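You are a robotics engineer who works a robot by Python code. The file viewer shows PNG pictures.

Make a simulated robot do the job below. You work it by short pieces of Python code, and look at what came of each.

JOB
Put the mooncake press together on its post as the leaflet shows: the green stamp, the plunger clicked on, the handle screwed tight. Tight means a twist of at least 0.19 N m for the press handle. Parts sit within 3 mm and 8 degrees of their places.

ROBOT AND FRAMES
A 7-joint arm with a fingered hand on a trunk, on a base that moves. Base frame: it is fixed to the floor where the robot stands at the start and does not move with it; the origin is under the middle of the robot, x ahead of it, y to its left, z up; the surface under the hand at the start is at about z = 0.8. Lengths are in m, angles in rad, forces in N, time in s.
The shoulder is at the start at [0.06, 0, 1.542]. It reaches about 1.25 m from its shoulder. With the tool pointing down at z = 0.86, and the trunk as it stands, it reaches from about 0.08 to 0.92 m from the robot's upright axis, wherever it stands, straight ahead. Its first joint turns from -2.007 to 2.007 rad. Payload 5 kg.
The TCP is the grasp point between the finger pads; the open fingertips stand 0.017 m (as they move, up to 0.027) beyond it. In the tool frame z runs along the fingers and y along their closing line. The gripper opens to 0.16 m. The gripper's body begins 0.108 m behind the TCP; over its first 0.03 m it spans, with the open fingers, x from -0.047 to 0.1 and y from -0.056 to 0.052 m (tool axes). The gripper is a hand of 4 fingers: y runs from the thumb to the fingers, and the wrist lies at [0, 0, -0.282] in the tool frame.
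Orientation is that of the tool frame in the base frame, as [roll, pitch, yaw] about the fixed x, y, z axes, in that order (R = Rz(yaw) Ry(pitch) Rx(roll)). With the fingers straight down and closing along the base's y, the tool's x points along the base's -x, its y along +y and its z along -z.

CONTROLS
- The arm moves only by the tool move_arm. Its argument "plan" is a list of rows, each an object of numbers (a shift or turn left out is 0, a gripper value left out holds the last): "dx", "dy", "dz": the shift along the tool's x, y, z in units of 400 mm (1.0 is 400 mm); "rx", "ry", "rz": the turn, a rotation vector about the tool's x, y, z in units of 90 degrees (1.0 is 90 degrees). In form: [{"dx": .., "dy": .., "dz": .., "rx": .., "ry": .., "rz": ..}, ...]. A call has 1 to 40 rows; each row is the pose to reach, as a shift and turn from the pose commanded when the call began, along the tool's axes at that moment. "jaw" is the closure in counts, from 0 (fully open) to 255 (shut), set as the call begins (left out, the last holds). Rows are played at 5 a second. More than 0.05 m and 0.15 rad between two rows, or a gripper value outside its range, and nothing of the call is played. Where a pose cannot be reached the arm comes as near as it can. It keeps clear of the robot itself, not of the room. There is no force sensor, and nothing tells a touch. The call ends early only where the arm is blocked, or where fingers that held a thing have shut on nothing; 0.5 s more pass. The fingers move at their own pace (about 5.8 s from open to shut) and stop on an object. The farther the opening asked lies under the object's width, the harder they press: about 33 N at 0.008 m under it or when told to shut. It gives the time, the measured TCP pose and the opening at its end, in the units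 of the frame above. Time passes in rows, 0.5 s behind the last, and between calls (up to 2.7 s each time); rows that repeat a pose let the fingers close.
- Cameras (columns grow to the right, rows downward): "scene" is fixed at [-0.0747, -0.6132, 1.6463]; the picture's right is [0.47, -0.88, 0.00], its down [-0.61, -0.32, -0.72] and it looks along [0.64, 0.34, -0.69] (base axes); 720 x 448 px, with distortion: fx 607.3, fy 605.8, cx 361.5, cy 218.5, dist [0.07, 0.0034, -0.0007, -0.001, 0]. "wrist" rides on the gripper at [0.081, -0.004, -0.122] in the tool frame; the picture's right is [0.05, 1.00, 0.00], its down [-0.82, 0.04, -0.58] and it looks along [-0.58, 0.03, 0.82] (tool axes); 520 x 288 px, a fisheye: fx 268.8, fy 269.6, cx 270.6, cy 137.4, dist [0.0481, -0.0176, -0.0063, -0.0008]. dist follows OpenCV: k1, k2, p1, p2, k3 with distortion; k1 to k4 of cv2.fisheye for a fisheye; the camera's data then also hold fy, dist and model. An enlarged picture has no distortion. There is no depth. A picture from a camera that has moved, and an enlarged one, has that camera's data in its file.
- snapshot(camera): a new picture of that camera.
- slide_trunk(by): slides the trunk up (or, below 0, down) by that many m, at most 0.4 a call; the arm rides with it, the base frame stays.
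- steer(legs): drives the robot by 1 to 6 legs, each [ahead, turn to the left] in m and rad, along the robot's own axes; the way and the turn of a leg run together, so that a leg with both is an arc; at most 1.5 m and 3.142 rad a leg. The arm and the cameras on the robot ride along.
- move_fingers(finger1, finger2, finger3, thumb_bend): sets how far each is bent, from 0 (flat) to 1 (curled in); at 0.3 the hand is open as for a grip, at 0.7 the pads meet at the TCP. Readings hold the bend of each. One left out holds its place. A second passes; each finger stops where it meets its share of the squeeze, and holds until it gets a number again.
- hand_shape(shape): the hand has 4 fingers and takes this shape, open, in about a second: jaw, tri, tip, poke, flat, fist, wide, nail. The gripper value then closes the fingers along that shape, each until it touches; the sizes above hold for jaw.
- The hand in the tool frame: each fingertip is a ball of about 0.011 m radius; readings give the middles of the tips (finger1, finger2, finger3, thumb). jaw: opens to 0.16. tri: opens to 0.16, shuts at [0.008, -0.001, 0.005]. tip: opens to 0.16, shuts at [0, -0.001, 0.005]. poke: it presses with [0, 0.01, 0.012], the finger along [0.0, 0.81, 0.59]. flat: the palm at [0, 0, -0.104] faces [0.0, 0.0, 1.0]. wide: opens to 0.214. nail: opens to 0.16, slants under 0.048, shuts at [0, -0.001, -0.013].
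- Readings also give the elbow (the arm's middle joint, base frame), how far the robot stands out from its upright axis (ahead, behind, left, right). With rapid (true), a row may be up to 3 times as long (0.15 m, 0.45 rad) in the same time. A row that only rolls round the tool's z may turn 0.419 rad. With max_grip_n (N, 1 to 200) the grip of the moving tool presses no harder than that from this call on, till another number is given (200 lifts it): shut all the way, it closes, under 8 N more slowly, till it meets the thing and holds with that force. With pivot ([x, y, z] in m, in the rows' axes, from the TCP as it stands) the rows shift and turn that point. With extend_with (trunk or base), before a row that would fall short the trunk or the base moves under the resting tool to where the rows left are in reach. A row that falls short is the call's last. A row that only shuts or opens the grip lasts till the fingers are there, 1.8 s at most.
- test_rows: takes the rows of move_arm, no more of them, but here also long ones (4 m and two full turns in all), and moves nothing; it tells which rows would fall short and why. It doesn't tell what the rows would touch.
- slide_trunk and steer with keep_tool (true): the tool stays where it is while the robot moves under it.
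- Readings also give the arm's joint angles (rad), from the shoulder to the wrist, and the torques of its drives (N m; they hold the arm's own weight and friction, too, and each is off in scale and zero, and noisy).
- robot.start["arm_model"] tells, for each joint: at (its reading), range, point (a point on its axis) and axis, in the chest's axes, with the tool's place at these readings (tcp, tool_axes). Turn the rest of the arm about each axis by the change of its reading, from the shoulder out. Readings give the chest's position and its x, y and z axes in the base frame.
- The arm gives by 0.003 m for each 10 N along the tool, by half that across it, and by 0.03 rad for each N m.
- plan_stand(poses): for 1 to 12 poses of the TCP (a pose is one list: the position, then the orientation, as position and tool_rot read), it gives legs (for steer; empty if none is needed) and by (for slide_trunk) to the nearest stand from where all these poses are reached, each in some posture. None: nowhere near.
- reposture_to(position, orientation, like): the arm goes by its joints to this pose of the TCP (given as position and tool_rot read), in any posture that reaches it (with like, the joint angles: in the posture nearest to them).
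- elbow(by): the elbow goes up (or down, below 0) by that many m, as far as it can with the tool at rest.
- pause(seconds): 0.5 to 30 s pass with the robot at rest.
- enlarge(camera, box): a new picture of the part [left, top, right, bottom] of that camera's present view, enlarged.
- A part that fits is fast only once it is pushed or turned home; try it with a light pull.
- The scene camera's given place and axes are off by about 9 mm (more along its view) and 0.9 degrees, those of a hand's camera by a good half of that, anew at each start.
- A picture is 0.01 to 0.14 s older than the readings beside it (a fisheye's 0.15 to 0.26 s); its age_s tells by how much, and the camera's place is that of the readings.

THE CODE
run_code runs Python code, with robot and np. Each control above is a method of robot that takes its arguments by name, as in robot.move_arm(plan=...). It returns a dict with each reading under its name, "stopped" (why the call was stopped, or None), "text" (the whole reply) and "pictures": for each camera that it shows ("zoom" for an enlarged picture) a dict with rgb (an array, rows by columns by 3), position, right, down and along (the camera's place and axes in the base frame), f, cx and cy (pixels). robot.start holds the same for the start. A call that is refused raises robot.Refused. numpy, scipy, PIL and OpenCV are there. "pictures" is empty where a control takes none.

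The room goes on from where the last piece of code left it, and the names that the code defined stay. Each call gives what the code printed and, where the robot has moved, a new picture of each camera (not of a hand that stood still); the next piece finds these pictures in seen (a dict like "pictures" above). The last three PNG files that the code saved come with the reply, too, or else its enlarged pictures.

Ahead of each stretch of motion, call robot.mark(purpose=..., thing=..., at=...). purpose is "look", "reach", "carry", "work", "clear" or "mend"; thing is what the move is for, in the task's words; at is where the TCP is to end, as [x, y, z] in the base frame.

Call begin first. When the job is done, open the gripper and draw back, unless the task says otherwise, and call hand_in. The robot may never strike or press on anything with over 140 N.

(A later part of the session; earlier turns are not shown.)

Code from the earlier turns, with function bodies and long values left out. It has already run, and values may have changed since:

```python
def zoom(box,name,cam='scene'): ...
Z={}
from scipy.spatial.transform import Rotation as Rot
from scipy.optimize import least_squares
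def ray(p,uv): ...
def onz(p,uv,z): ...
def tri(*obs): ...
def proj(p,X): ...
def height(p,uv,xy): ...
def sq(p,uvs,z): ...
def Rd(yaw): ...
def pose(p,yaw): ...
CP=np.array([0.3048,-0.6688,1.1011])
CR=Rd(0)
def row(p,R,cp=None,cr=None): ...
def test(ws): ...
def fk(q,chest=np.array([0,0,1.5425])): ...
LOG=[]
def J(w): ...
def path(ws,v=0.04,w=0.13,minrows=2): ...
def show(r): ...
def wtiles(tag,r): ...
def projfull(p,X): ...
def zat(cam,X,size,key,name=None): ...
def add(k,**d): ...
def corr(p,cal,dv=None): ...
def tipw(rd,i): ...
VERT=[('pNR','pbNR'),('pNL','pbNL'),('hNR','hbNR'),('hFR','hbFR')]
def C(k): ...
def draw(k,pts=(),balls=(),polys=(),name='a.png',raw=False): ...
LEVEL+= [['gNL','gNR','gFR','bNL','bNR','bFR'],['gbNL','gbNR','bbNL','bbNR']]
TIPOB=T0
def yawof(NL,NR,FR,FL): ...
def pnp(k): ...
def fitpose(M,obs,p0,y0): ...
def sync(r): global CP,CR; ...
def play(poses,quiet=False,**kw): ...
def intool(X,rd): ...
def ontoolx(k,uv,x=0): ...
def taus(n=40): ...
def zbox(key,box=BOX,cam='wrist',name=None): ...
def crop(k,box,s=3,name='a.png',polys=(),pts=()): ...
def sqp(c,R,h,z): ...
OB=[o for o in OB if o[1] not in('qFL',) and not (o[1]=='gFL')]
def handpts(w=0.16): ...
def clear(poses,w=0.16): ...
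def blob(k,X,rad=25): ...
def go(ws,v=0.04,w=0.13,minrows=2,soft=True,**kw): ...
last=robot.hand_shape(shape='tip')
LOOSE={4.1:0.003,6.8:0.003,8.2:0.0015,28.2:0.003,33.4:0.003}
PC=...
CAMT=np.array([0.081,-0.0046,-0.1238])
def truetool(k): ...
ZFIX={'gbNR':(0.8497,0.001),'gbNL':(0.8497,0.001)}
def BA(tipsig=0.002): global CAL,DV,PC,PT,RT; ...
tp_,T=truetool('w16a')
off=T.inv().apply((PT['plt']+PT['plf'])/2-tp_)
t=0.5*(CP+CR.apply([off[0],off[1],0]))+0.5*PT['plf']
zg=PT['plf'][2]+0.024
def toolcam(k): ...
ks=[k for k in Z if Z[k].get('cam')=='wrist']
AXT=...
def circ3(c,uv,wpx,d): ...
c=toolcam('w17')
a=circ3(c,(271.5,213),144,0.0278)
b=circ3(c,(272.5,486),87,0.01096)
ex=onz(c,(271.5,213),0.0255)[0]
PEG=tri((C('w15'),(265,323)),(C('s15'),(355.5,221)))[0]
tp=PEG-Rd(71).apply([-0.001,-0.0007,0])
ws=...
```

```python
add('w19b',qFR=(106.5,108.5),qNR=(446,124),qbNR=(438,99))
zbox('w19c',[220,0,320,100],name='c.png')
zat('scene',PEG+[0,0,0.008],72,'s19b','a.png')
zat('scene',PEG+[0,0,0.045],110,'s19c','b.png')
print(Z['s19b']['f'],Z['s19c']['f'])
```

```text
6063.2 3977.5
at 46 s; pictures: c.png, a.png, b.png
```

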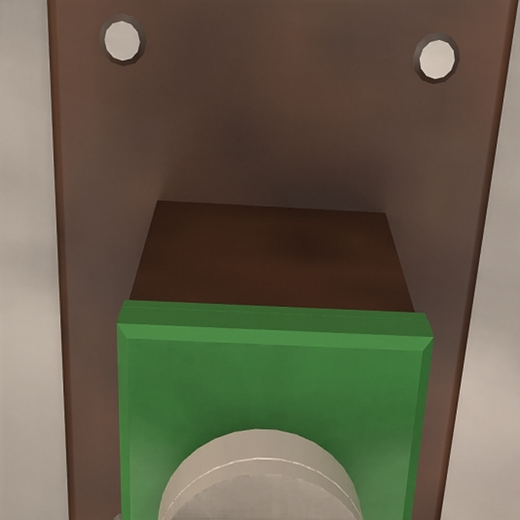

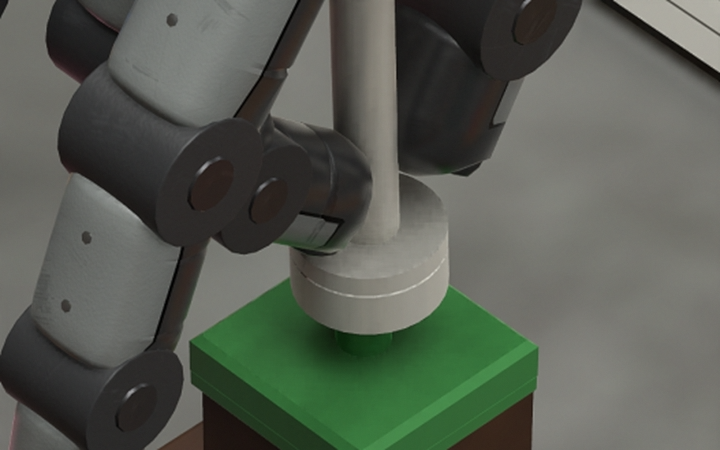

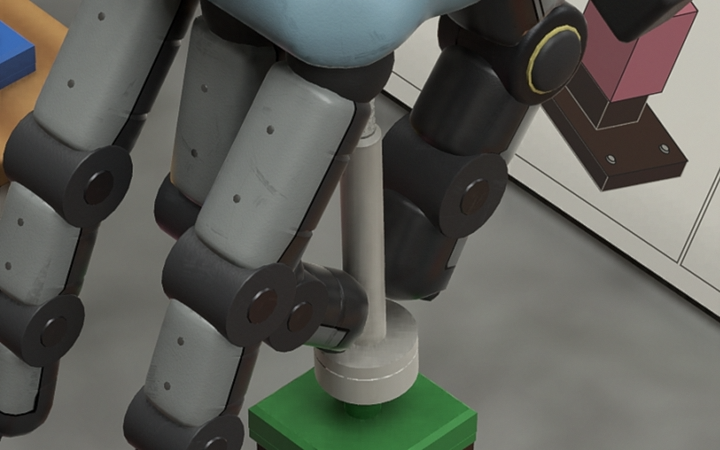

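```python
add('w19c',sFR=(122,40.5),sNR=(437,60),pbNR=(385,213),qFR=(117,323),qNR=(433,337))
add('s19b',qNL=(190,341),qFR=(539,349))
BA()
PEG=tri((C('w15'),(265,323)),(C('s15'),(355.5,221)))[0]; Q=(PT['qNL']+PT['qFR'])/2; print(PEG,Q,PC)
def fitaxis(obs,p0,prior=None):
    # obs: (key,'sil',r,pts) silhouette | (key,'circ',(h,r),pts) | (key,'pt',h,pts)
    th=np.linspace(0,2*np.pi,721)
    def res(x):
        a=np.array([x[3],x[4],1.]);a/=np.linalg.norm(a);e1=np.cross(a,[0,1,0]);e1/=np.linalg.norm(e1);e2=np.cross(a,e1);r=[]
        for k,ty_,par,pts in obs:
            c=C(k)
            for uv in pts:
                o,d=ray(c,uv)
                if ty_=='sil':
                    n=np.cross(d,a);n/=np.linalg.norm(n);r.append((abs((x[:3]-o)@n)-par)*1000)
                elif ty_=='circ':
                    cc=x[:3]+a*par[0];X=o+d*((cc-o)@a)/(d@a);r.append((np.linalg.norm(X-cc)-par[1])*1000)
                else:
                    cc=x[:3]+a*par;r+=list((proj(c,cc)-uv)*((cc-o)@c['along'])/c['f']*1000)
        return np.array(r)
    s=least_squares(res,np.r_[p0,0,0],x_scale=0.001); print('base',s.x[:3],'tilt deg',np.degrees(s.x[3:]).round(2),'res mm',s.fun.round(2))
    a=np.array([s.x[3],s.x[4],1.]); return s.x[:3],a/np.linalg.norm(a)
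RF,RS=0.0139,0.0055
B,A=fitaxis([('s19b','sil',RF,[(290,275),(450,275)]),('s19b','circ',(0,RF),[(370,334),(320,321),(420,321)]),('s19c','sil',RS,[(382,145),(340.5,180),(343,260),(385,280)]),
 ('w19b','circ',(0,RF),[(265,223),(195,247),(335,252)]),('w19b','sil',RF,[(150,330),(375,340)]),('w19','sil',RS,[(215,370),(278,365)]),('w19','pt',0.099,[(252,465)])],PEG+[0,0,0.005])
print((B-PEG)*1000)
```

```text
cal [-0.0021 -0.0046  0.011   0.0029 -0.0003  0.0014 -0.0017 -0.0002  0.0079  0.003  -0.0039  0.0042] 
sd  [0.0025 0.0024 0.0028 0.0017 0.002  0.0021 0.0009 0.0008 0.0011 0.0015 0.0015 0.0021] RT [0.0114 0.0117]
rms px 0.4201382191914188 []
dv {0.0: array([-0.3,  0.3, -0.4,  0.1,  1.7,  0.3]), 4.1: array([-1.5, -1.6, -0.3, -1.8, -0.8, -0.3]), 6.8: array([-0.5, -0.8,  0.1, -1. ,  1. ,  0.1]), 8.2: array([-0. ,  0.1,  0.1,  0.1,  0.2,  0.8]), 28.2: array([-0.4,  1.9,  3.3,  0.6, -0.3,  1.3]), 33.4: array([ 0.2, -0.1, -4.2, -0.5, -0.5, -1. ]), 38.0: array([ 0.2,  0.2,  0.1,  1.8,  2.3, -1. ]), 46.2: array([ 0.6, -0.5, -0.3, -0.5, -0.4, -0.4])}
[ 0.6288 -0.2588  0.927 ] [ 0.629  -0.259   0.9172] [ 0.6296 -0.2595  0.9065]
base [ 0.6302 -0.2592  0.9323] tilt deg [-2.17  0.44] res mm [ 0.15  0.36  0.15 -0.15  0.2  -0.11 -0.02 -0.08  0.02 -0.04 -0.45 -0.19  0.18  0.27 -0.19 -0.09  0.13  0.03]
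[ 1.4534 -0.3415  5.2768]
at 46 s; pictures: none, as the robot has not moved
```

```python
def aligned(B,A,target):
    ax=np.cross(A,[0,0,1.]); D=Rot.from_rotvec(ax/np.linalg.norm(ax)*np.arcsin(np.linalg.norm(ax)))
    return np.array(target)+D.apply(CP-B),D*CR
PEG[:2]=(PEG[:2]+Q[:2])/2
p,R=aligned(B,A,PEG+[0,0,0.001])
r=go([(p,R)],v=0.004)
zbox('w20',[180,45,380,245],name='a.png')
zbox('w20b',[220,40,320,140],name='b.png')
zat('scene',PEG+[0,0,0.008],72,'s20b','c.png')
```

```text
t 47.2 stop None pos [0.6282, -0.2586, 0.9688] err mm [-0.4723  0.8167  1.0438] rot err deg [-0.19 -0.4   0.08] w 0.0084
  tips [[0.0293, 0.0949, 0.0039], [-0.0001, 0.0122, 0.0063], [-0.0295, 0.0949, 0.0049], [0.0006, -0.0163, 0.0037]] bend [0.27, 0.7, 0.27, 0.68]
  q [0.852, 1.309, 0.546, 1.703, 1.897, -0.574, 0.841] tau [-1.29, -42.76, 10.26, -2.22, -0.03, 0.02, -0.45] chest [0.0003, 0.0002, 1.5418]
at 47 s; pictures: scene, wrist, a.png, b.png, c.png
```

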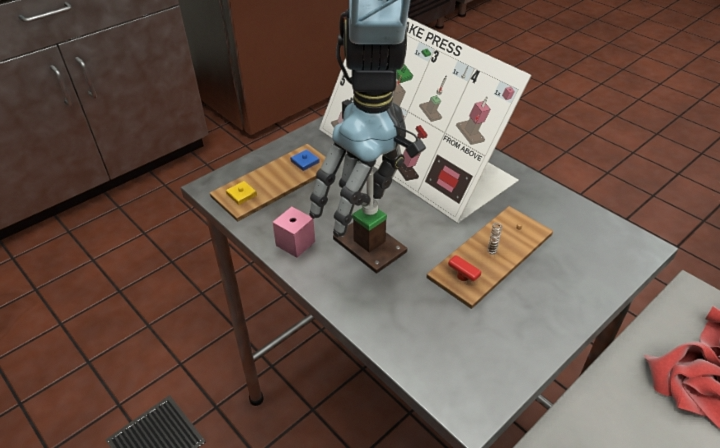

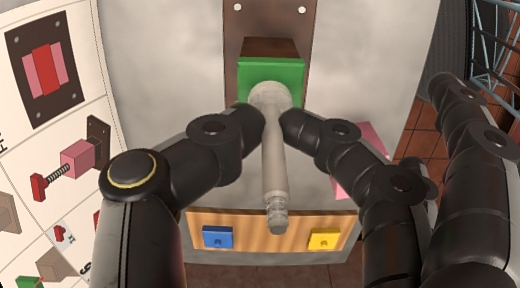

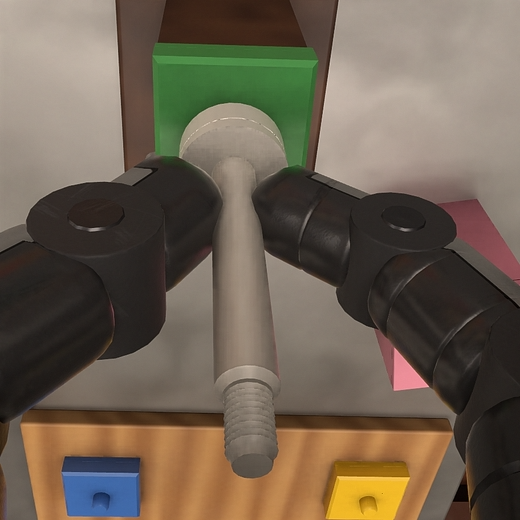

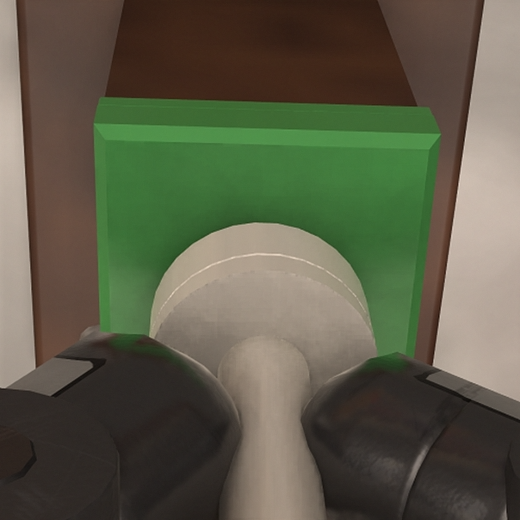

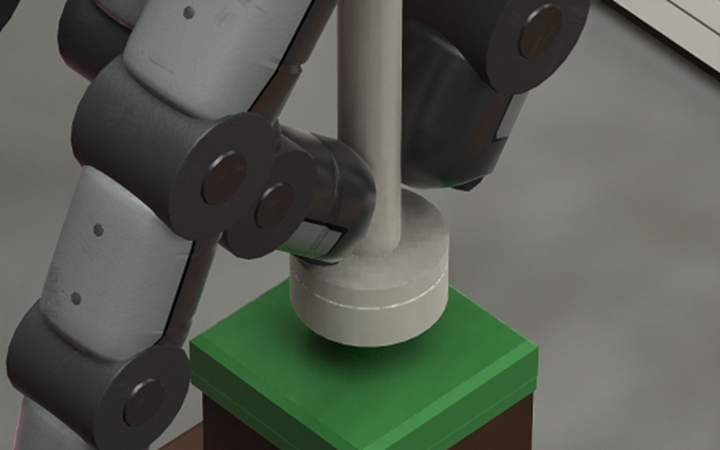

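```python
def locate(k,**d):
    # refine this wrist view's pose from known points
    def res(x): return np.r_[np.ravel([proj(corr(Z[k],CAL,x),PT[n])-uv for n,uv in d.items()]),x/np.repeat([0.0015,0.002],3)]
    s=least_squares(res,np.zeros(6),x_scale=0.001); DV[Z[k]['read']['time']]=s.x; print('dv',(s.x*1000).round(1),'res',s.fun[:-6].round(1))
locate('w20b',qFR=(93,122),qNR=(441,133),qbNR=(431,107))
B,A=fitaxis([('s20b','sil',RF,[(289,285),(449,285)]),('s20b','circ',(0,RF),[(368,347),(318,333),(418,333)]),('s20b','sil',RS,[(338,20),(402.5,20),(401,200),(337.5,120)]),
 ('w20b','circ',(0,RF),[(265,223),(195,247),(335,252)]),('w20b','sil',RF,[(150,330),(375,340)]),('w20','sil',RS,[(215,370),(278,365)]),('w20','pt',0.099,[(252,465)])],PEG+[0,0,0.005])
print((B-PEG)*1000)
```

```text
dv [ 0.5 -0.6 -2.   0.1 -0.1 -0.4] res [ 0.4 -0.3  0.1  0.2 -0.5  0.1]
base [ 0.6297 -0.259   0.929 ] tilt deg [-0.58 -0.74] res mm [ 0.02  0.52 -0.16 -0.41 -0.46  0.38 -0.41  0.07  0.23  0.4  -0.19  0.19 -0.05  0.34 -0.17 -0.26  0.34  0.79]
[ 0.8695 -0.138   1.9883]
at 47 s; pictures: none, as the robot has not moved
```

```python
robot.mark(purpose='work',thing='plunger',at=list(CP+[0,0,-0.011]))
p0=CP+[-0.0006,0.0004,0]
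r=play([(p0+[0,0,-z],CR) for z in(0.0005,0.0025,0.005,0.0075,0.0095,0.010)])
zbox('w21',[180,45,380,245],name='a.png')
zat('scene',PEG+[0,0,0.008],72,'s21b','c.png')
```

```text
t 48.6 stop None pos [0.6278, -0.2603, 0.959] err mm [-0.2723 -1.2833  1.2438] rot err deg [-0.09 -0.44  0.08] w 0.0085
  tips [[0.0293, 0.0949, 0.0039], [-0.0002, 0.0122, 0.0053], [-0.0295, 0.0949, 0.0049], [0.0006, -0.0163, 0.0037]] bend [0.27, 0.7, 0.27, 0.68]
  q [0.846, 1.323, 0.538, 1.693, 1.888, -0.567, 0.845] tau [-0.63, -41.29, 9.22, -1.66, -0.1, 0.2, -0.19] chest [0.0001, 0.0001, 1.5419]
at 49 s; pictures: scene, wrist, a.png, c.png
```

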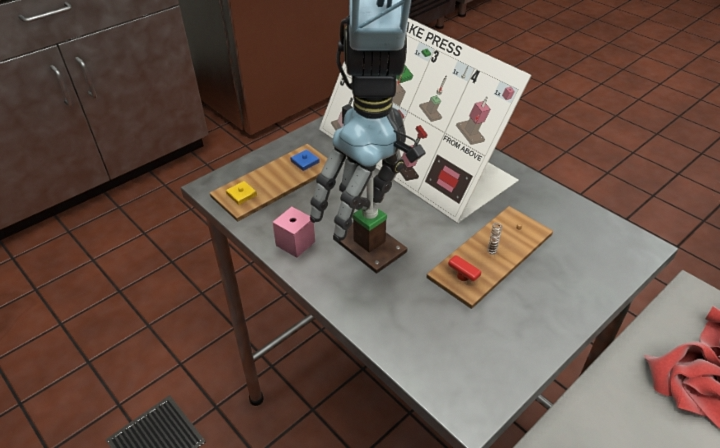

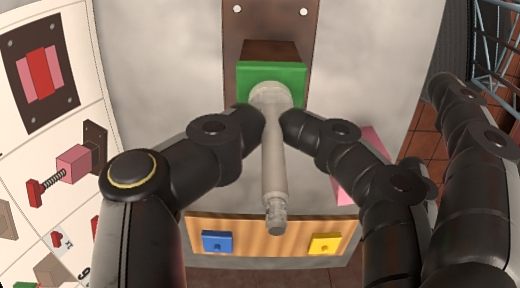

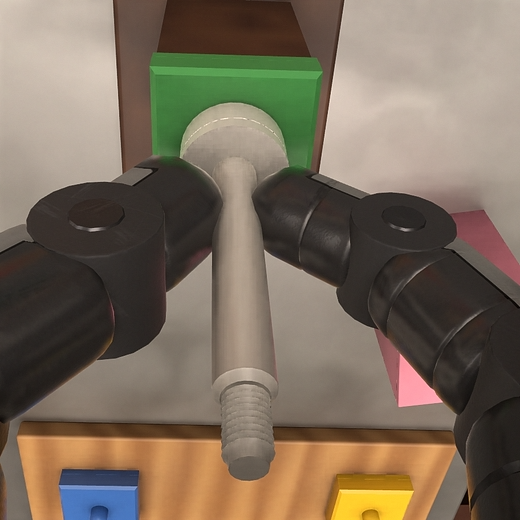

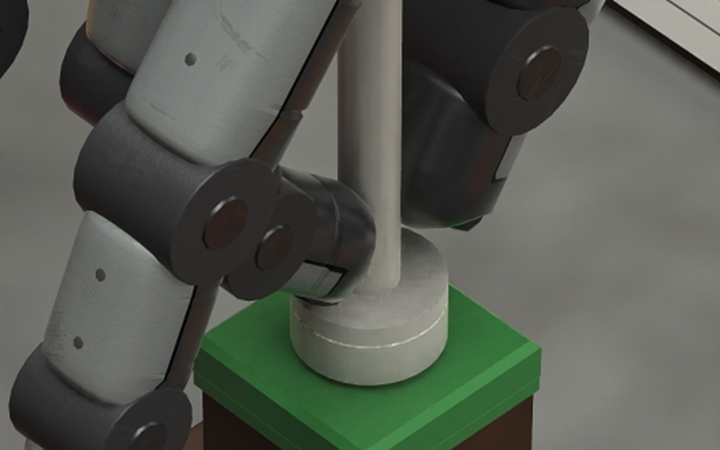

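```python
p1=CP.copy()
r=play([(p1+[0,0,-z],CR) for z in(0.002,0.004,0.006,0.0075,0.008)])
zbox('w22',[180,45,380,245],name='a.png')
zat('scene',PEG+[0,0,0.008],72,'s22b','c.png')
```

```text
t 49.8 stop None pos [0.6287, -0.2596, 0.9577] err mm [ 0.6277 -0.5833  7.9438] rot err deg [-0.19 -0.4   0.02] w 0.009
  tips [[0.0293, 0.0949, 0.0039], [-0.0002, 0.0122, 0.0053], [-0.0295, 0.0949, 0.0049], [0.0004, -0.0155, 0.0031]] bend [0.27, 0.7, 0.27, 0.68]
  q [0.845, 1.328, 0.538, 1.688, 1.888, -0.567, 0.845] tau [-2.09, -34.37, 7.46, -3.46, -0.25, 0.66, -0.42] chest [0.0003, 0.0005, 1.543]
at 50 s; pictures: scene, wrist, a.png, c.png
```

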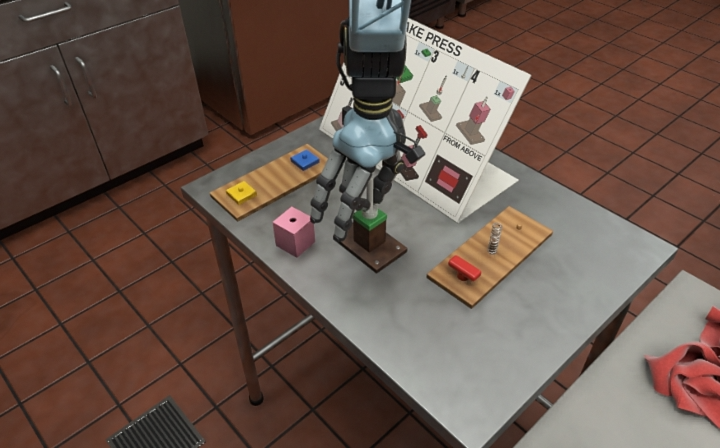

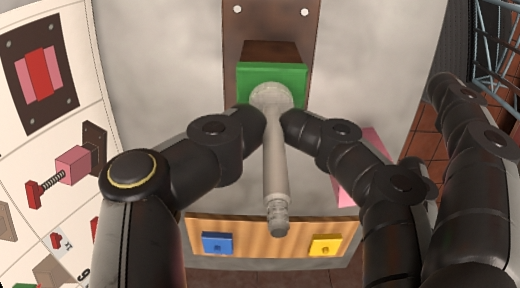

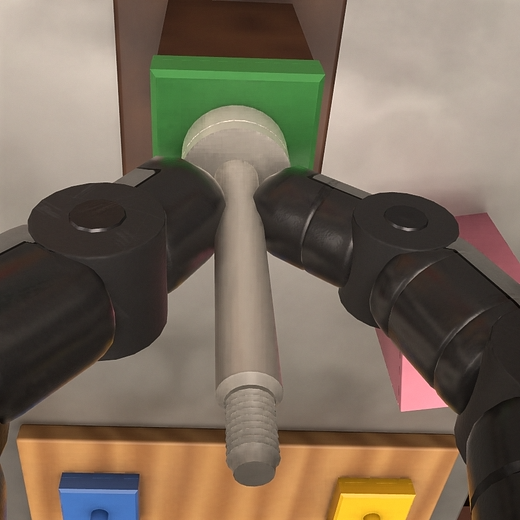

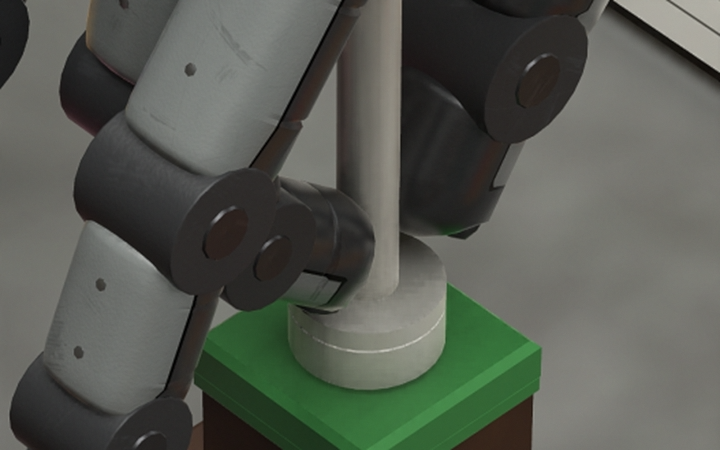

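```python
def force(tau,tau0,rd):
    p,R,pts,ax=fk(rd['joint angles'],np.array(rd['chest position'])); Jv=np.cross(ax,p-pts)
    sig=np.array([0.7,1,0.7,0.5,0.1,0.15,0.1]); d=-(np.array(tau)-tau0)
    return np.linalg.lstsq(Jv/sig[:,None],d/sig,rcond=None)[0]
tau0=np.mean([l[2]['joint torques'] for l in LOG[-4:-1]],0); print('F',force(last['joint torques'],tau0,last))
c=C('s22b')
ztop=height(C('s15'),(353,328),PT['qNR']+0.0015*np.sqrt(2)*(Q-PT['qNR'])/np.linalg.norm(Q-PT['qNR'])); print(ztop)
print(tri((C('s15'),(353,328)),(C('w15'),(130,166))),tri((C('w19b'),(434,138)),(C('w15'),(130,166))),PT['qNR'])
Q2=(onz(c,(541.5,349.5),Q[2])+onz(C('s22b'),(194,342),Q[2]))/2; print(Q2,Q)
def ring(cn,r,n=60): return [np.array(cn)+r*np.array([np.cos(t),np.sin(t),0]) for t in np.linspace(0,2*np.pi,n)]
for z in(0.918,0.919,0.920): P=proj(c,np.array(ring([Q2[0],Q2[1],z],RF,360))); print(z,P.min(0),P.max(0))
crop('s22b',(270,280,470,410),4,'a.png')
```

```text
F [-2.799   0.6947 13.9508]
0.9183050285979799
(array([ 0.6029, -0.2717,  0.9185]), [0.0002, 0.0002]) (array([ 0.603 , -0.2718,  0.9188]), [0.0001, 0.0001]) [ 0.601  -0.2727  0.9172]
[ 0.6289 -0.2596  0.9172] [ 0.629  -0.259   0.9172]
0.918 [289.7266 290.1213] [445.3917 396.3954]
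0.919 [289.7162 286.0319] [445.4803 392.2973]
0.92 [289.7058 281.9374] [445.569  388.1938]
at 50 s; pictures: a.png
```

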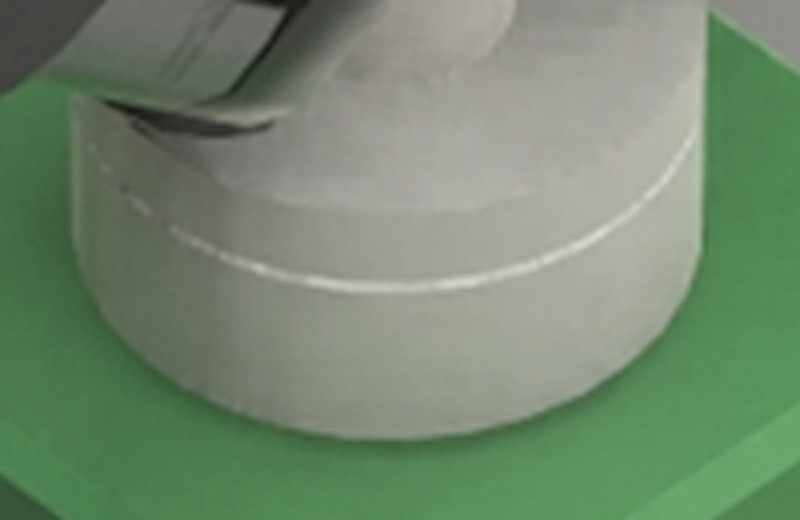

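```python
r=play([(p1+[0,0,-z],CR) for z in(0.010,0.012,0.014,0.0145)])
print('F',force(last['joint torques'],tau0,last))
zbox('w23',[180,45,380,245],name='a.png')
zat('scene',PEG+[0,0,0.008],72,'s23b','c.png')
crop('s23b',(270,280,470,410),4,'b.png')
```

```text
t 50.8 stop None pos [0.6288, -0.2598, 0.9543] err mm [ 0.7277 -0.7833 11.0438] rot err deg [-0.12 -0.54  0.02] w 0.0107
  tips [[0.0293, 0.0949, 0.0039], [-0.0001, 0.0133, 0.0049], [-0.0295, 0.0949, 0.0049], [-0.0009, -0.0146, 0.0016]] bend [0.27, 0.7, 0.27, 0.68]
  q [0.843, 1.332, 0.536, 1.684, 1.885, -0.564, 0.846] tau [-3.22, -25.96, 4.43, -1.03, -0.29, 0.7, -0.44] chest [-0.0002, 0.0007, 1.5431]
F [-2.4347 -0.0743 28.1211]
at 51 s; pictures: scene, wrist, a.png, c.png, b.png
```

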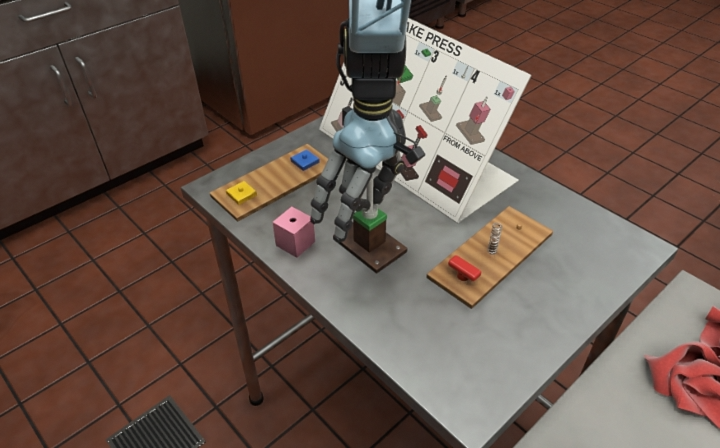

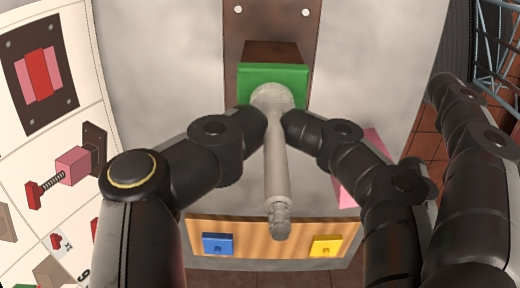

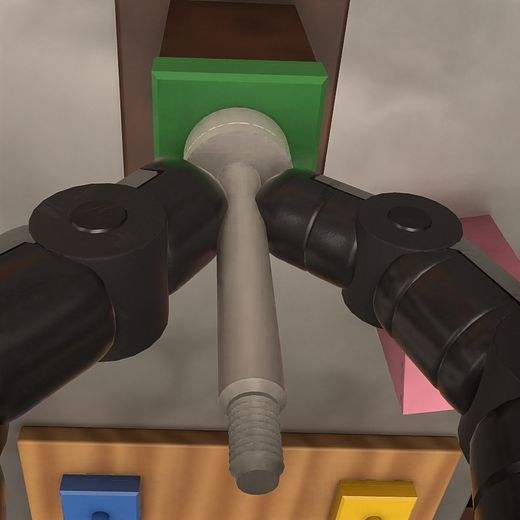

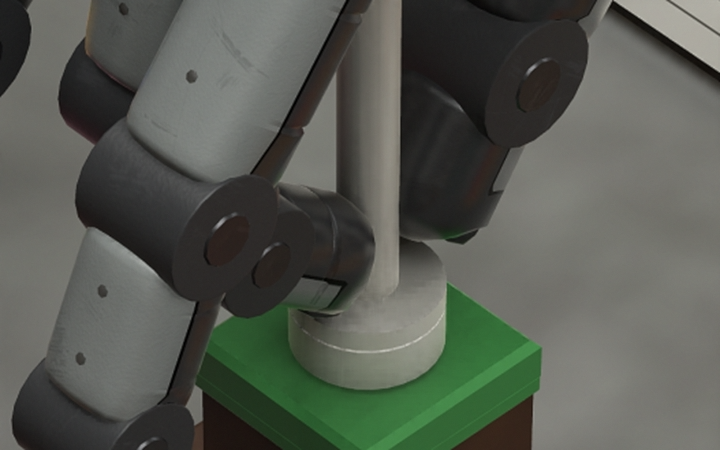

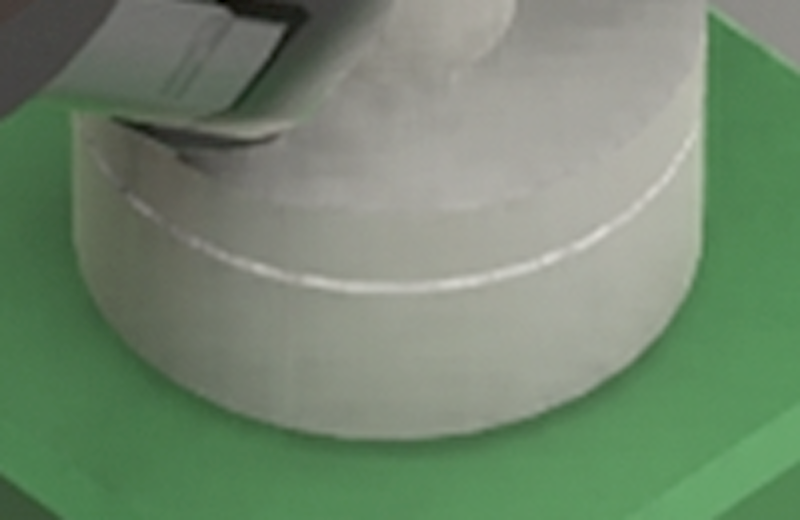

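```python
r=play([(p1+[0,0,z],CR) for z in(-0.010,-0.005,-0.0015,0.0005,0.0008)])
print('F',force(last['joint torques'],tau0,last))
zbox('w24',[180,45,380,245],name='a.png')
zat('scene',PEG+[0,0,0.008],72,'s24b','c.png')
```

```text
t 52.0 stop None pos [0.6283, -0.259, 0.9589] err mm [0.2277 0.0167 0.3438] rot err deg [-0.01 -0.4   0.02] w 0.0091
  tips [[0.0293, 0.0949, 0.0039], [-0.0002, 0.0114, 0.0052], [-0.0295, 0.0949, 0.0049], [0.0, -0.0146, 0.0036]] bend [0.27, 0.69, 0.27, 0.68]
  q [0.846, 1.323, 0.539, 1.693, 1.89, -0.569, 0.845] tau [-1.5, -42.65, 10.03, -2.81, -0.03, 0.13, -0.42] chest [0.0003, -0.0011, 1.5427]
F [-0.428   0.1859 -1.2034]
at 52 s; pictures: scene, wrist, a.png, c.png
```

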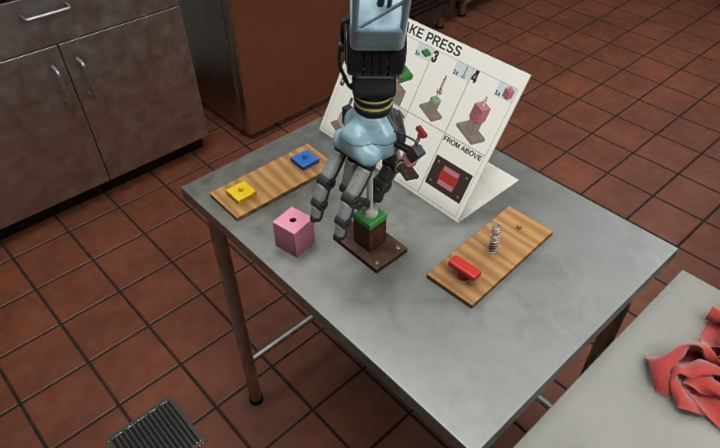

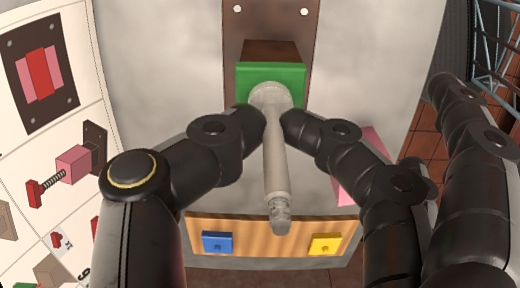

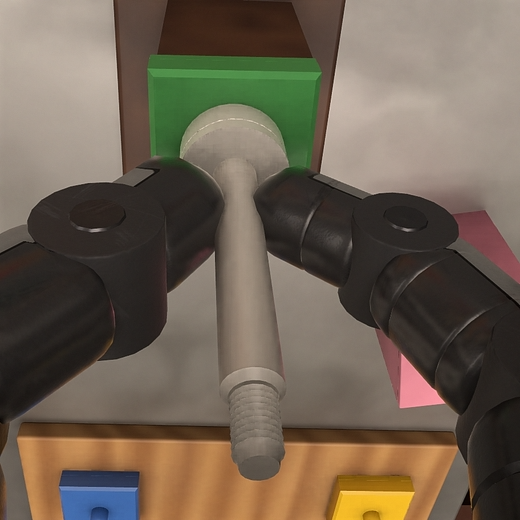

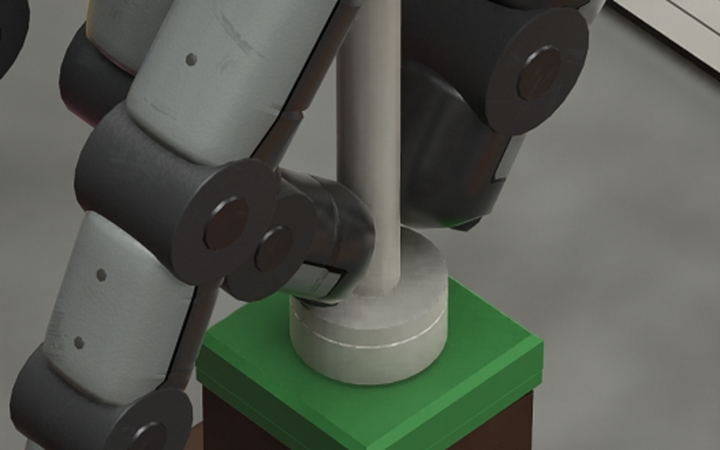

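```python
r=play([(p1+[0,0,z],CR) for z in(-0.0015,-0.0035)],quiet=True)
robot.mark(purpose='clear',thing='plunger',at=[0.629,-0.259,1.05])
r=play([(CP,CR)],jaw=J(0.03))
zat('scene',PEG+[0,0,0.008],72,'s25b','c.png')
zbox('w25',[180,45,380,245],name='a.png')
H=PT['hole']; hv=(PT['hFR']-PT['hNR'])+(PT['hbFR']-PT['hbNR']); hw=(PT['hFL']-PT['hFR'])+(PT['hbNL']-PT['hbNR']); hy=np.degrees(np.arctan2(hv[1]-hw[0],hv[0]+hw[1])); print(H,hy,np.linalg.norm(PT['hbFR']-PT['hbNR']),(PT['hbFR']+PT['hbNL'])/2)
```

```text
t 54.4 stop None pos [0.6281, -0.2589, 0.955] err mm [0.0277 0.1167 0.7438] rot err deg [-0.01 -0.4   0.02] w 0.0296
  tips [[0.0298, 0.1238, -0.0141], [0.0005, 0.0261, 0.0068], [-0.0296, 0.1224, -0.0129], [0.0003, -0.0283, 0.0039]] bend [0.02, 0.62, 0.03, 0.62]
  q [0.845, 1.328, 0.536, 1.689, 1.887, -0.564, 0.846] tau [-1.76, -42.01, 10.91, -2.94, 0.11, 0.16, -0.28] chest [0.0002, -0.0011, 1.5428]
[ 0.5693 -0.1339  0.8988] -8.927695614411006 0.051781552646061255 [ 0.5692 -0.134   0.8371]
at 54 s; pictures: scene, wrist, c.png, a.png
```

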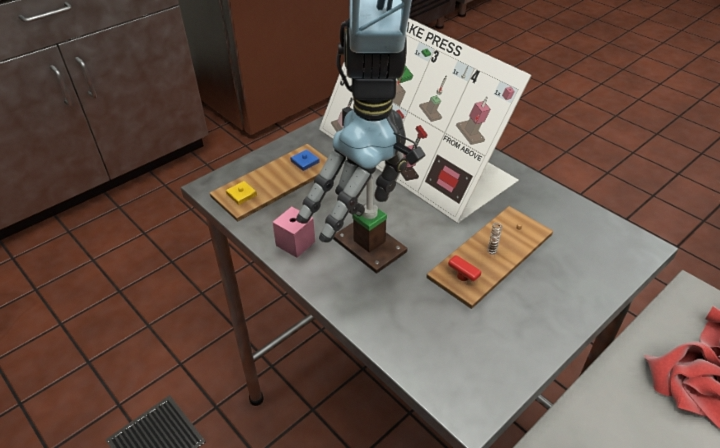

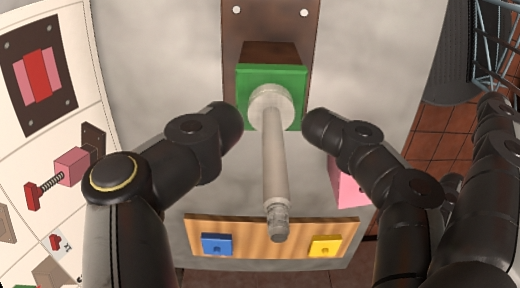

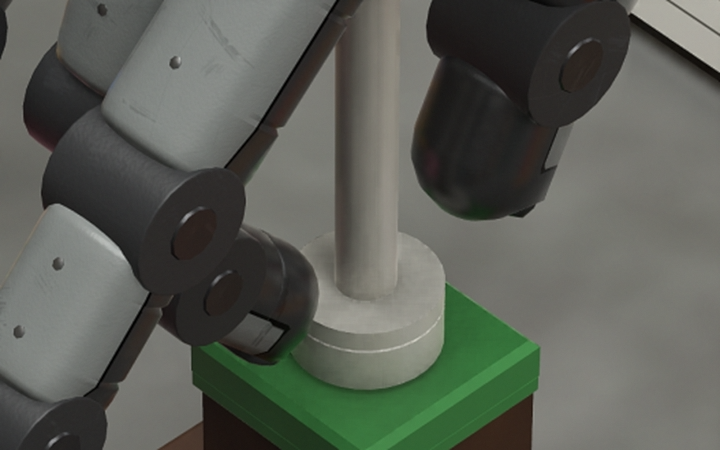

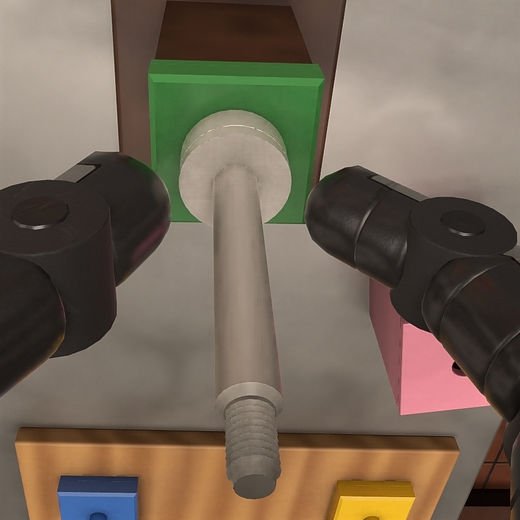

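```python
ey=np.array([0.326,0.946,0]); ex_=np.array([0.946,-0.326,0])
robot.mark(purpose='reach',thing='pink housing',at=[H[0],H[1],0.893])
r=go([(CP+0.022*ey+[0,0,0.004],71),(CP+0.05*ey-0.002*ex_+[0,0,0.008],72),([H[0]+0.015,H[1]-0.01,0.955],90+hy),([H[0],H[1],0.93],90+hy)],v=0.025,jaw=J(0.068))
zat('wrist',H-[0,0,0.015],150,'w26','a.png')
zat('scene',PEG+[0,0,0.04],130,'s26','b.png')
```

```text
t 56.7 stop None pos [0.5681, -0.1352, 0.9324] err mm [-1.2271 -1.3413  2.4   ] rot err deg [-0.18 -0.01  0.26] w 0.0662
  tips [[0.0298, 0.1238, -0.0141], [0.0001, 0.0437, 0.0072], [-0.03, 0.1246, -0.0149], [-0.0001, -0.0466, 0.0041]] bend [0.02, 0.53, 0.01, 0.53]
  q [0.62, 1.288, 0.391, 1.925, 1.436, -0.38, 1.361] tau [-1.42, -40.96, 7.89, -0.23, 0.05, 0.32, -0.44] chest [0.0003, -0.0012, 1.5428]
at 57 s; pictures: scene, wrist, a.png, b.png
```

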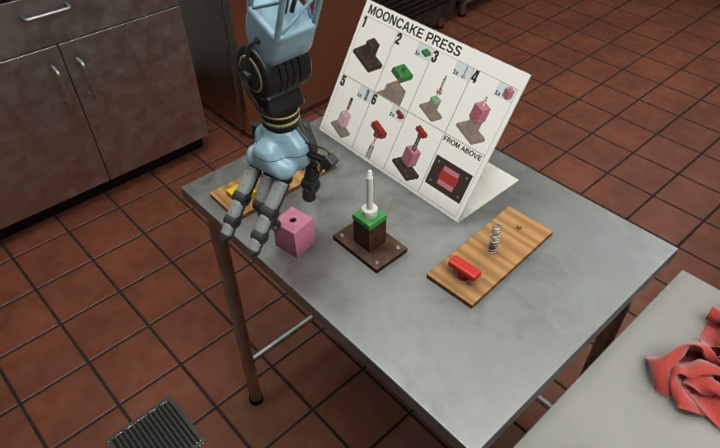

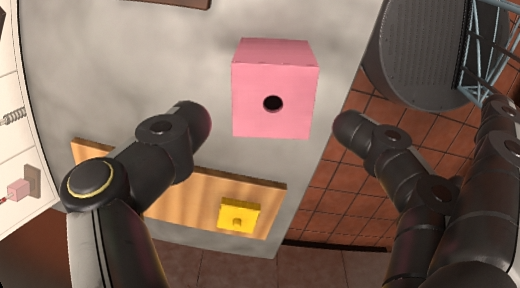

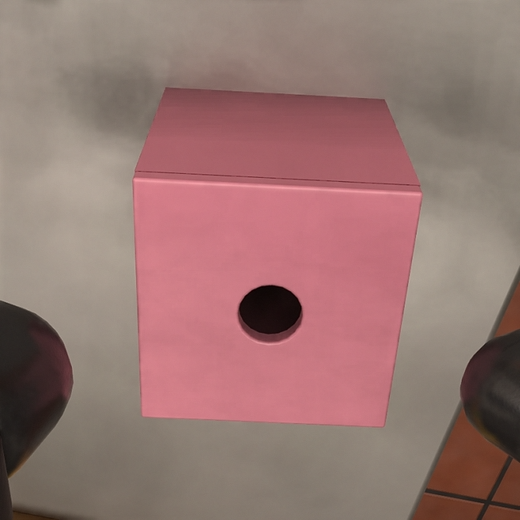

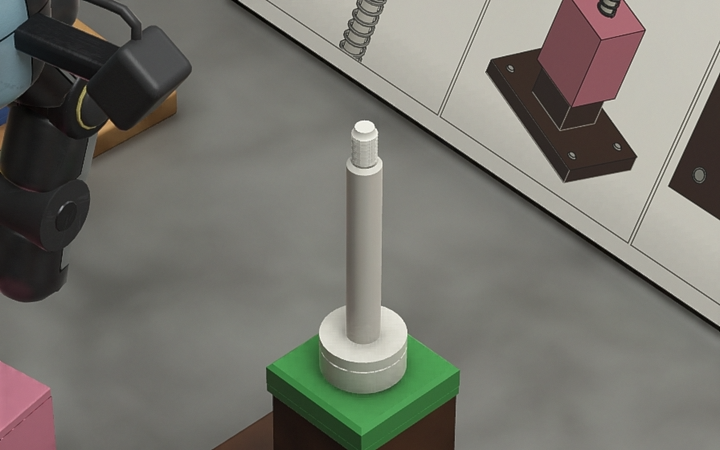

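```python
add('w26',hbFR=(166,87),hbNR=(384,99),hole=(270.5,314.5),hFL=(141.5,416.5))
add('w25',rFR=(149,73),rNR=(325,78),tip=(255,485),foot=(235.5,181)); add('s26',rFR=(460,369),rNR=(361,438),rNL=(266,365),tip=(365,126.5),foot=(363.5,333.5))
OB=[o for o in OB if o[1]!='rNL']
add('w25',pbNR=(293,6)); VERT.append(('tip','foot'))
BA(); print(PT['tip'],PT['foot'],PC,PT['hole'])
c=toolcam('w26'); hz=intool(PT['hole']-DV[Z['w26']['read']['time']][:3],last)[2]
tp_,T=truetool('w26'); off=T.inv().apply(PT['hole']-tp_); print(off,tp_-CP)
Pp=[onz(c,uv,off[2]) for uv in[(134,181),(421,195),(384,426),(141.5,416.5)]]; print(np.mean(Pp,0),np.degrees(np.arctan2(*(Pp[1]-Pp[0]+Pp[2]-Pp[3])[:2])))
print('hole d',np.linalg.norm(onz(c,(238,313),off[2])-onz(c,(303,316),off[2])))
```

```text
cal [-0.0023 -0.0053  0.0119  0.0028  0.0001  0.0019 -0.0014 -0.0006  0.0075  0.003  -0.0035  0.0037] 
sd  [0.0023 0.0023 0.0026 0.0016 0.002  0.0019 0.0007 0.0007 0.001  0.0014 0.0015 0.0019] RT [0.0115 0.0115]
rms px 0.41356693841236136 []
dv {0.0: array([-0.3,  0.2, -0.4, -0.1,  1.7,  0. ]), 4.1: array([-1.5, -1.6, -0.5, -1.8, -0.9, -0.3]), 6.8: array([-0.6, -0.7, -0.1, -1. ,  0.9,  0.1]), 8.2: array([-0.2,  0.2, -0.2,  0.1,  0.2,  0.8]), 28.2: array([-0.4,  1.9,  3. ,  0.5, -0.3,  1.3]), 33.4: array([ 0.2, -0.1, -4.4, -0.6, -0.4, -1. ]), 38.0: array([-0.1,  0.1,  0.1,  2.1,  2.4, -0.9]), 46.2: array([ 0. , -0.4, -0.4, -0.1,  0. , -0.5]), 54.4: array([ 0.9, -0. , -0. , -0.5, -0.8,  0.4]), 56.7: array([ 0.1, -0. ,  0.3, -0.2,  0.5, -0.1])}
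[ 0.6289 -0.2593  1.0175] [ 0.6289 -0.2594  0.9323] [ 0.6292 -0.2598  0.9066] [ 0.5688 -0.1341  0.8989]
[-0.0007 -0.0006  0.0323] [-0.0013 -0.0008  0.0012]
[-0.0009 -0.0003  0.0323] 0.058984090113076273
hole d 0.01275172543722331
at 57 s; pictures: none, as the robot has not moved
```

```python
t=CP+CR.apply([-0.0008,-0.0004,0.0373])
r=go([(t,90+hy)],v=0.015,soft=False,quiet=True)
r=play([(CP,CR)],jaw=255,max_grip_n=15)
zbox('w27',[180,45,380,245],name='a.png')
zat('scene',H-[0,0,0.015],130,'s27','b.png')
```

```text
t 59.6 stop None pos [0.5697, -0.1334, 0.8934] err mm [-0.1464 -0.2695  0.7   ] rot err deg [-0.18 -0.01  0.26] w 0.046
  tips [[0.0301, 0.1105, -0.003], [0.0005, 0.0324, 0.0063], [-0.03, 0.1102, -0.0035], [0.0005, -0.037, 0.0036]] bend [0.15, 0.59, 0.14, 0.58]
  q [0.607, 1.361, 0.375, 1.866, 1.381, -0.377, 1.4] tau [-1.3, -39.25, 6.88, 1.1, -0.12, 0.18, -0.26] chest [0.0003, -0.001, 1.5428]
at 60 s; pictures: scene, wrist, a.png, b.png
```

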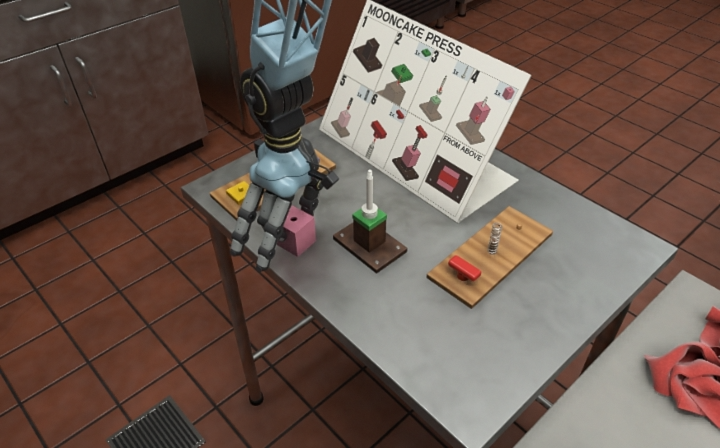

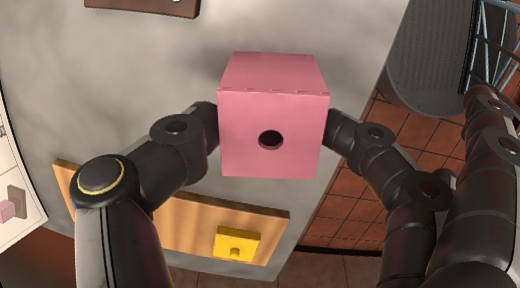

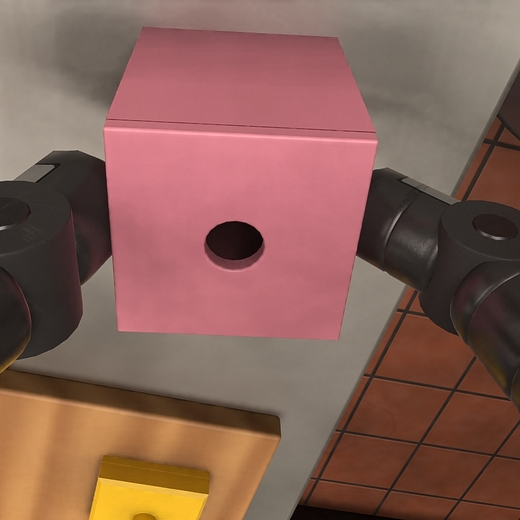

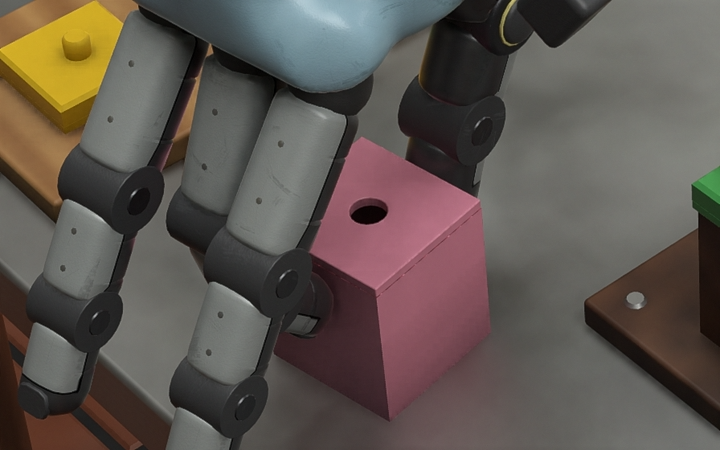

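```python
AX=(PT['tip']+PT['foot'])/2; ry=np.degrees(np.arctan2(*(PT['rFR']-PT['rNR'])[[1,0]])); py=yawof(*[PT['p'+n] for n in('NL','NR','FR','FL')]); print(ry,py)
ty=90+(ry+py)/2
tp=AX-Rd(ty).apply([0,-0.001,0])
robot.mark(purpose='carry',thing='pink housing',at=[tp[0],tp[1],0.931])
r=go([(CP+[0,0,0.04],90+hy),([0.583,-0.16,1.06],76),([0.612,-0.225,1.094],ty),([tp[0],tp[1],1.075],ty),([tp[0],tp[1],1.025],ty)],v=0.025)
zbox('w28',[180,15,380,215],name='a.png')
zat('scene',[AX[0],AX[1],0.975],130,'s28','b.png')
```

```text
-18.946661028909748 -19.087922317952145
t 63.5 stop None pos [0.6274, -0.2598, 1.0254] err mm [-0.532  -0.7689  0.4   ] rot err deg [-0.21 -0.27  0.33] w 0.0458
  tips [[0.0298, 0.0993, 0.0029], [0.0005, 0.0324, 0.0063], [-0.0303, 0.0996, 0.0037], [0.0005, -0.037, 0.0036]] bend [0.23, 0.59, 0.23, 0.58]
  q [0.859, 1.187, 0.543, 1.799, 1.93, -0.538, 0.846] tau [-2.63, -41.78, 9.3, -2.36, -0.13, 0.28, -0.26] chest [0.0002, -0.0011, 1.5428]
at 64 s; pictures: scene, wrist, a.png, b.png
```

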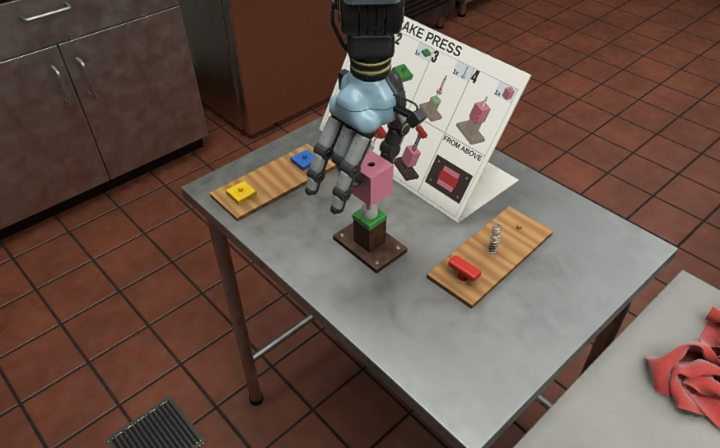

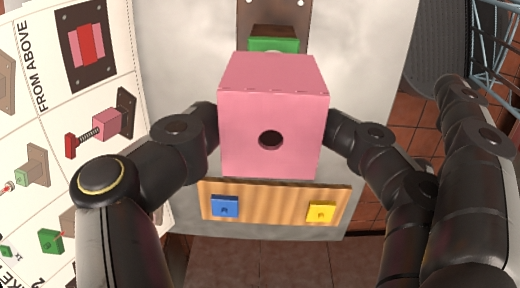

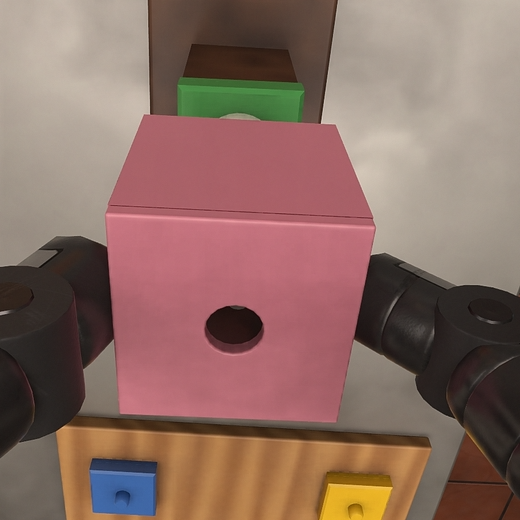

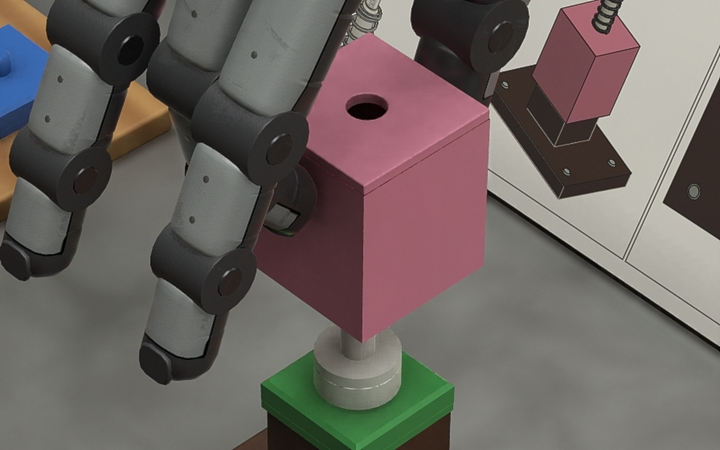

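```python
zbox('w28b',[220,0,330,110],name='a.png')
hw=0.0259; hh=PT['hole'][2]-PT['hbNR'][2]; print(hh)
HM=dict(bNR=(-hw,-hw,0),bFR=(hw,-hw,0),bNL=(-hw,hw,0),hole=(0,0,hh),NR=(-hw+.0002,-hw+.0002,hh-.0002),FR=(hw-.0002,-hw+.0002,hh-.0002),FL=(hw-.0002,hw-.0002,hh-.0002),NL=(-hw+.0002,hw-.0002,hh-.0002))
locate('w28',rFR=(178,84),rNR=(304,90),pbNR=(288,49.5))
Hp,HR=fitpose(HM,{'w28':dict(bFR=(144,114),bNR=(335,124),hole=(234.5,329.5),FL=(120,414),NL=(337,422)),'s28':dict(bNR=(363,343),bFR=(485,260),hole=(367.5,106.5),NR=(364,186),FR=(489,108))},[AX[0],AX[1],0.97],py)
print('bottom off',(Hp-AX)[:2]*1000,'hole off',(Hp+HR.apply([0,0,hh])-PT['tip'])*1000)
```

```text
0.06184404149286438
dv [ 1.  -0.3  0.8 -0.5  0.1  0.2] res [-0.6  0.3  0.2  0.3  0.3 -0.7]
pos [ 0.6295 -0.2615  0.9717] rpy [  0.7  -0.9 -19.4] maxres 3.9 in tool [ 0.0008 -0.0022  0.0537]
bottom off [ 0.6307 -2.1275] hole off [-0.4977 -2.5487 16.018 ]
at 64 s; pictures: a.png
```

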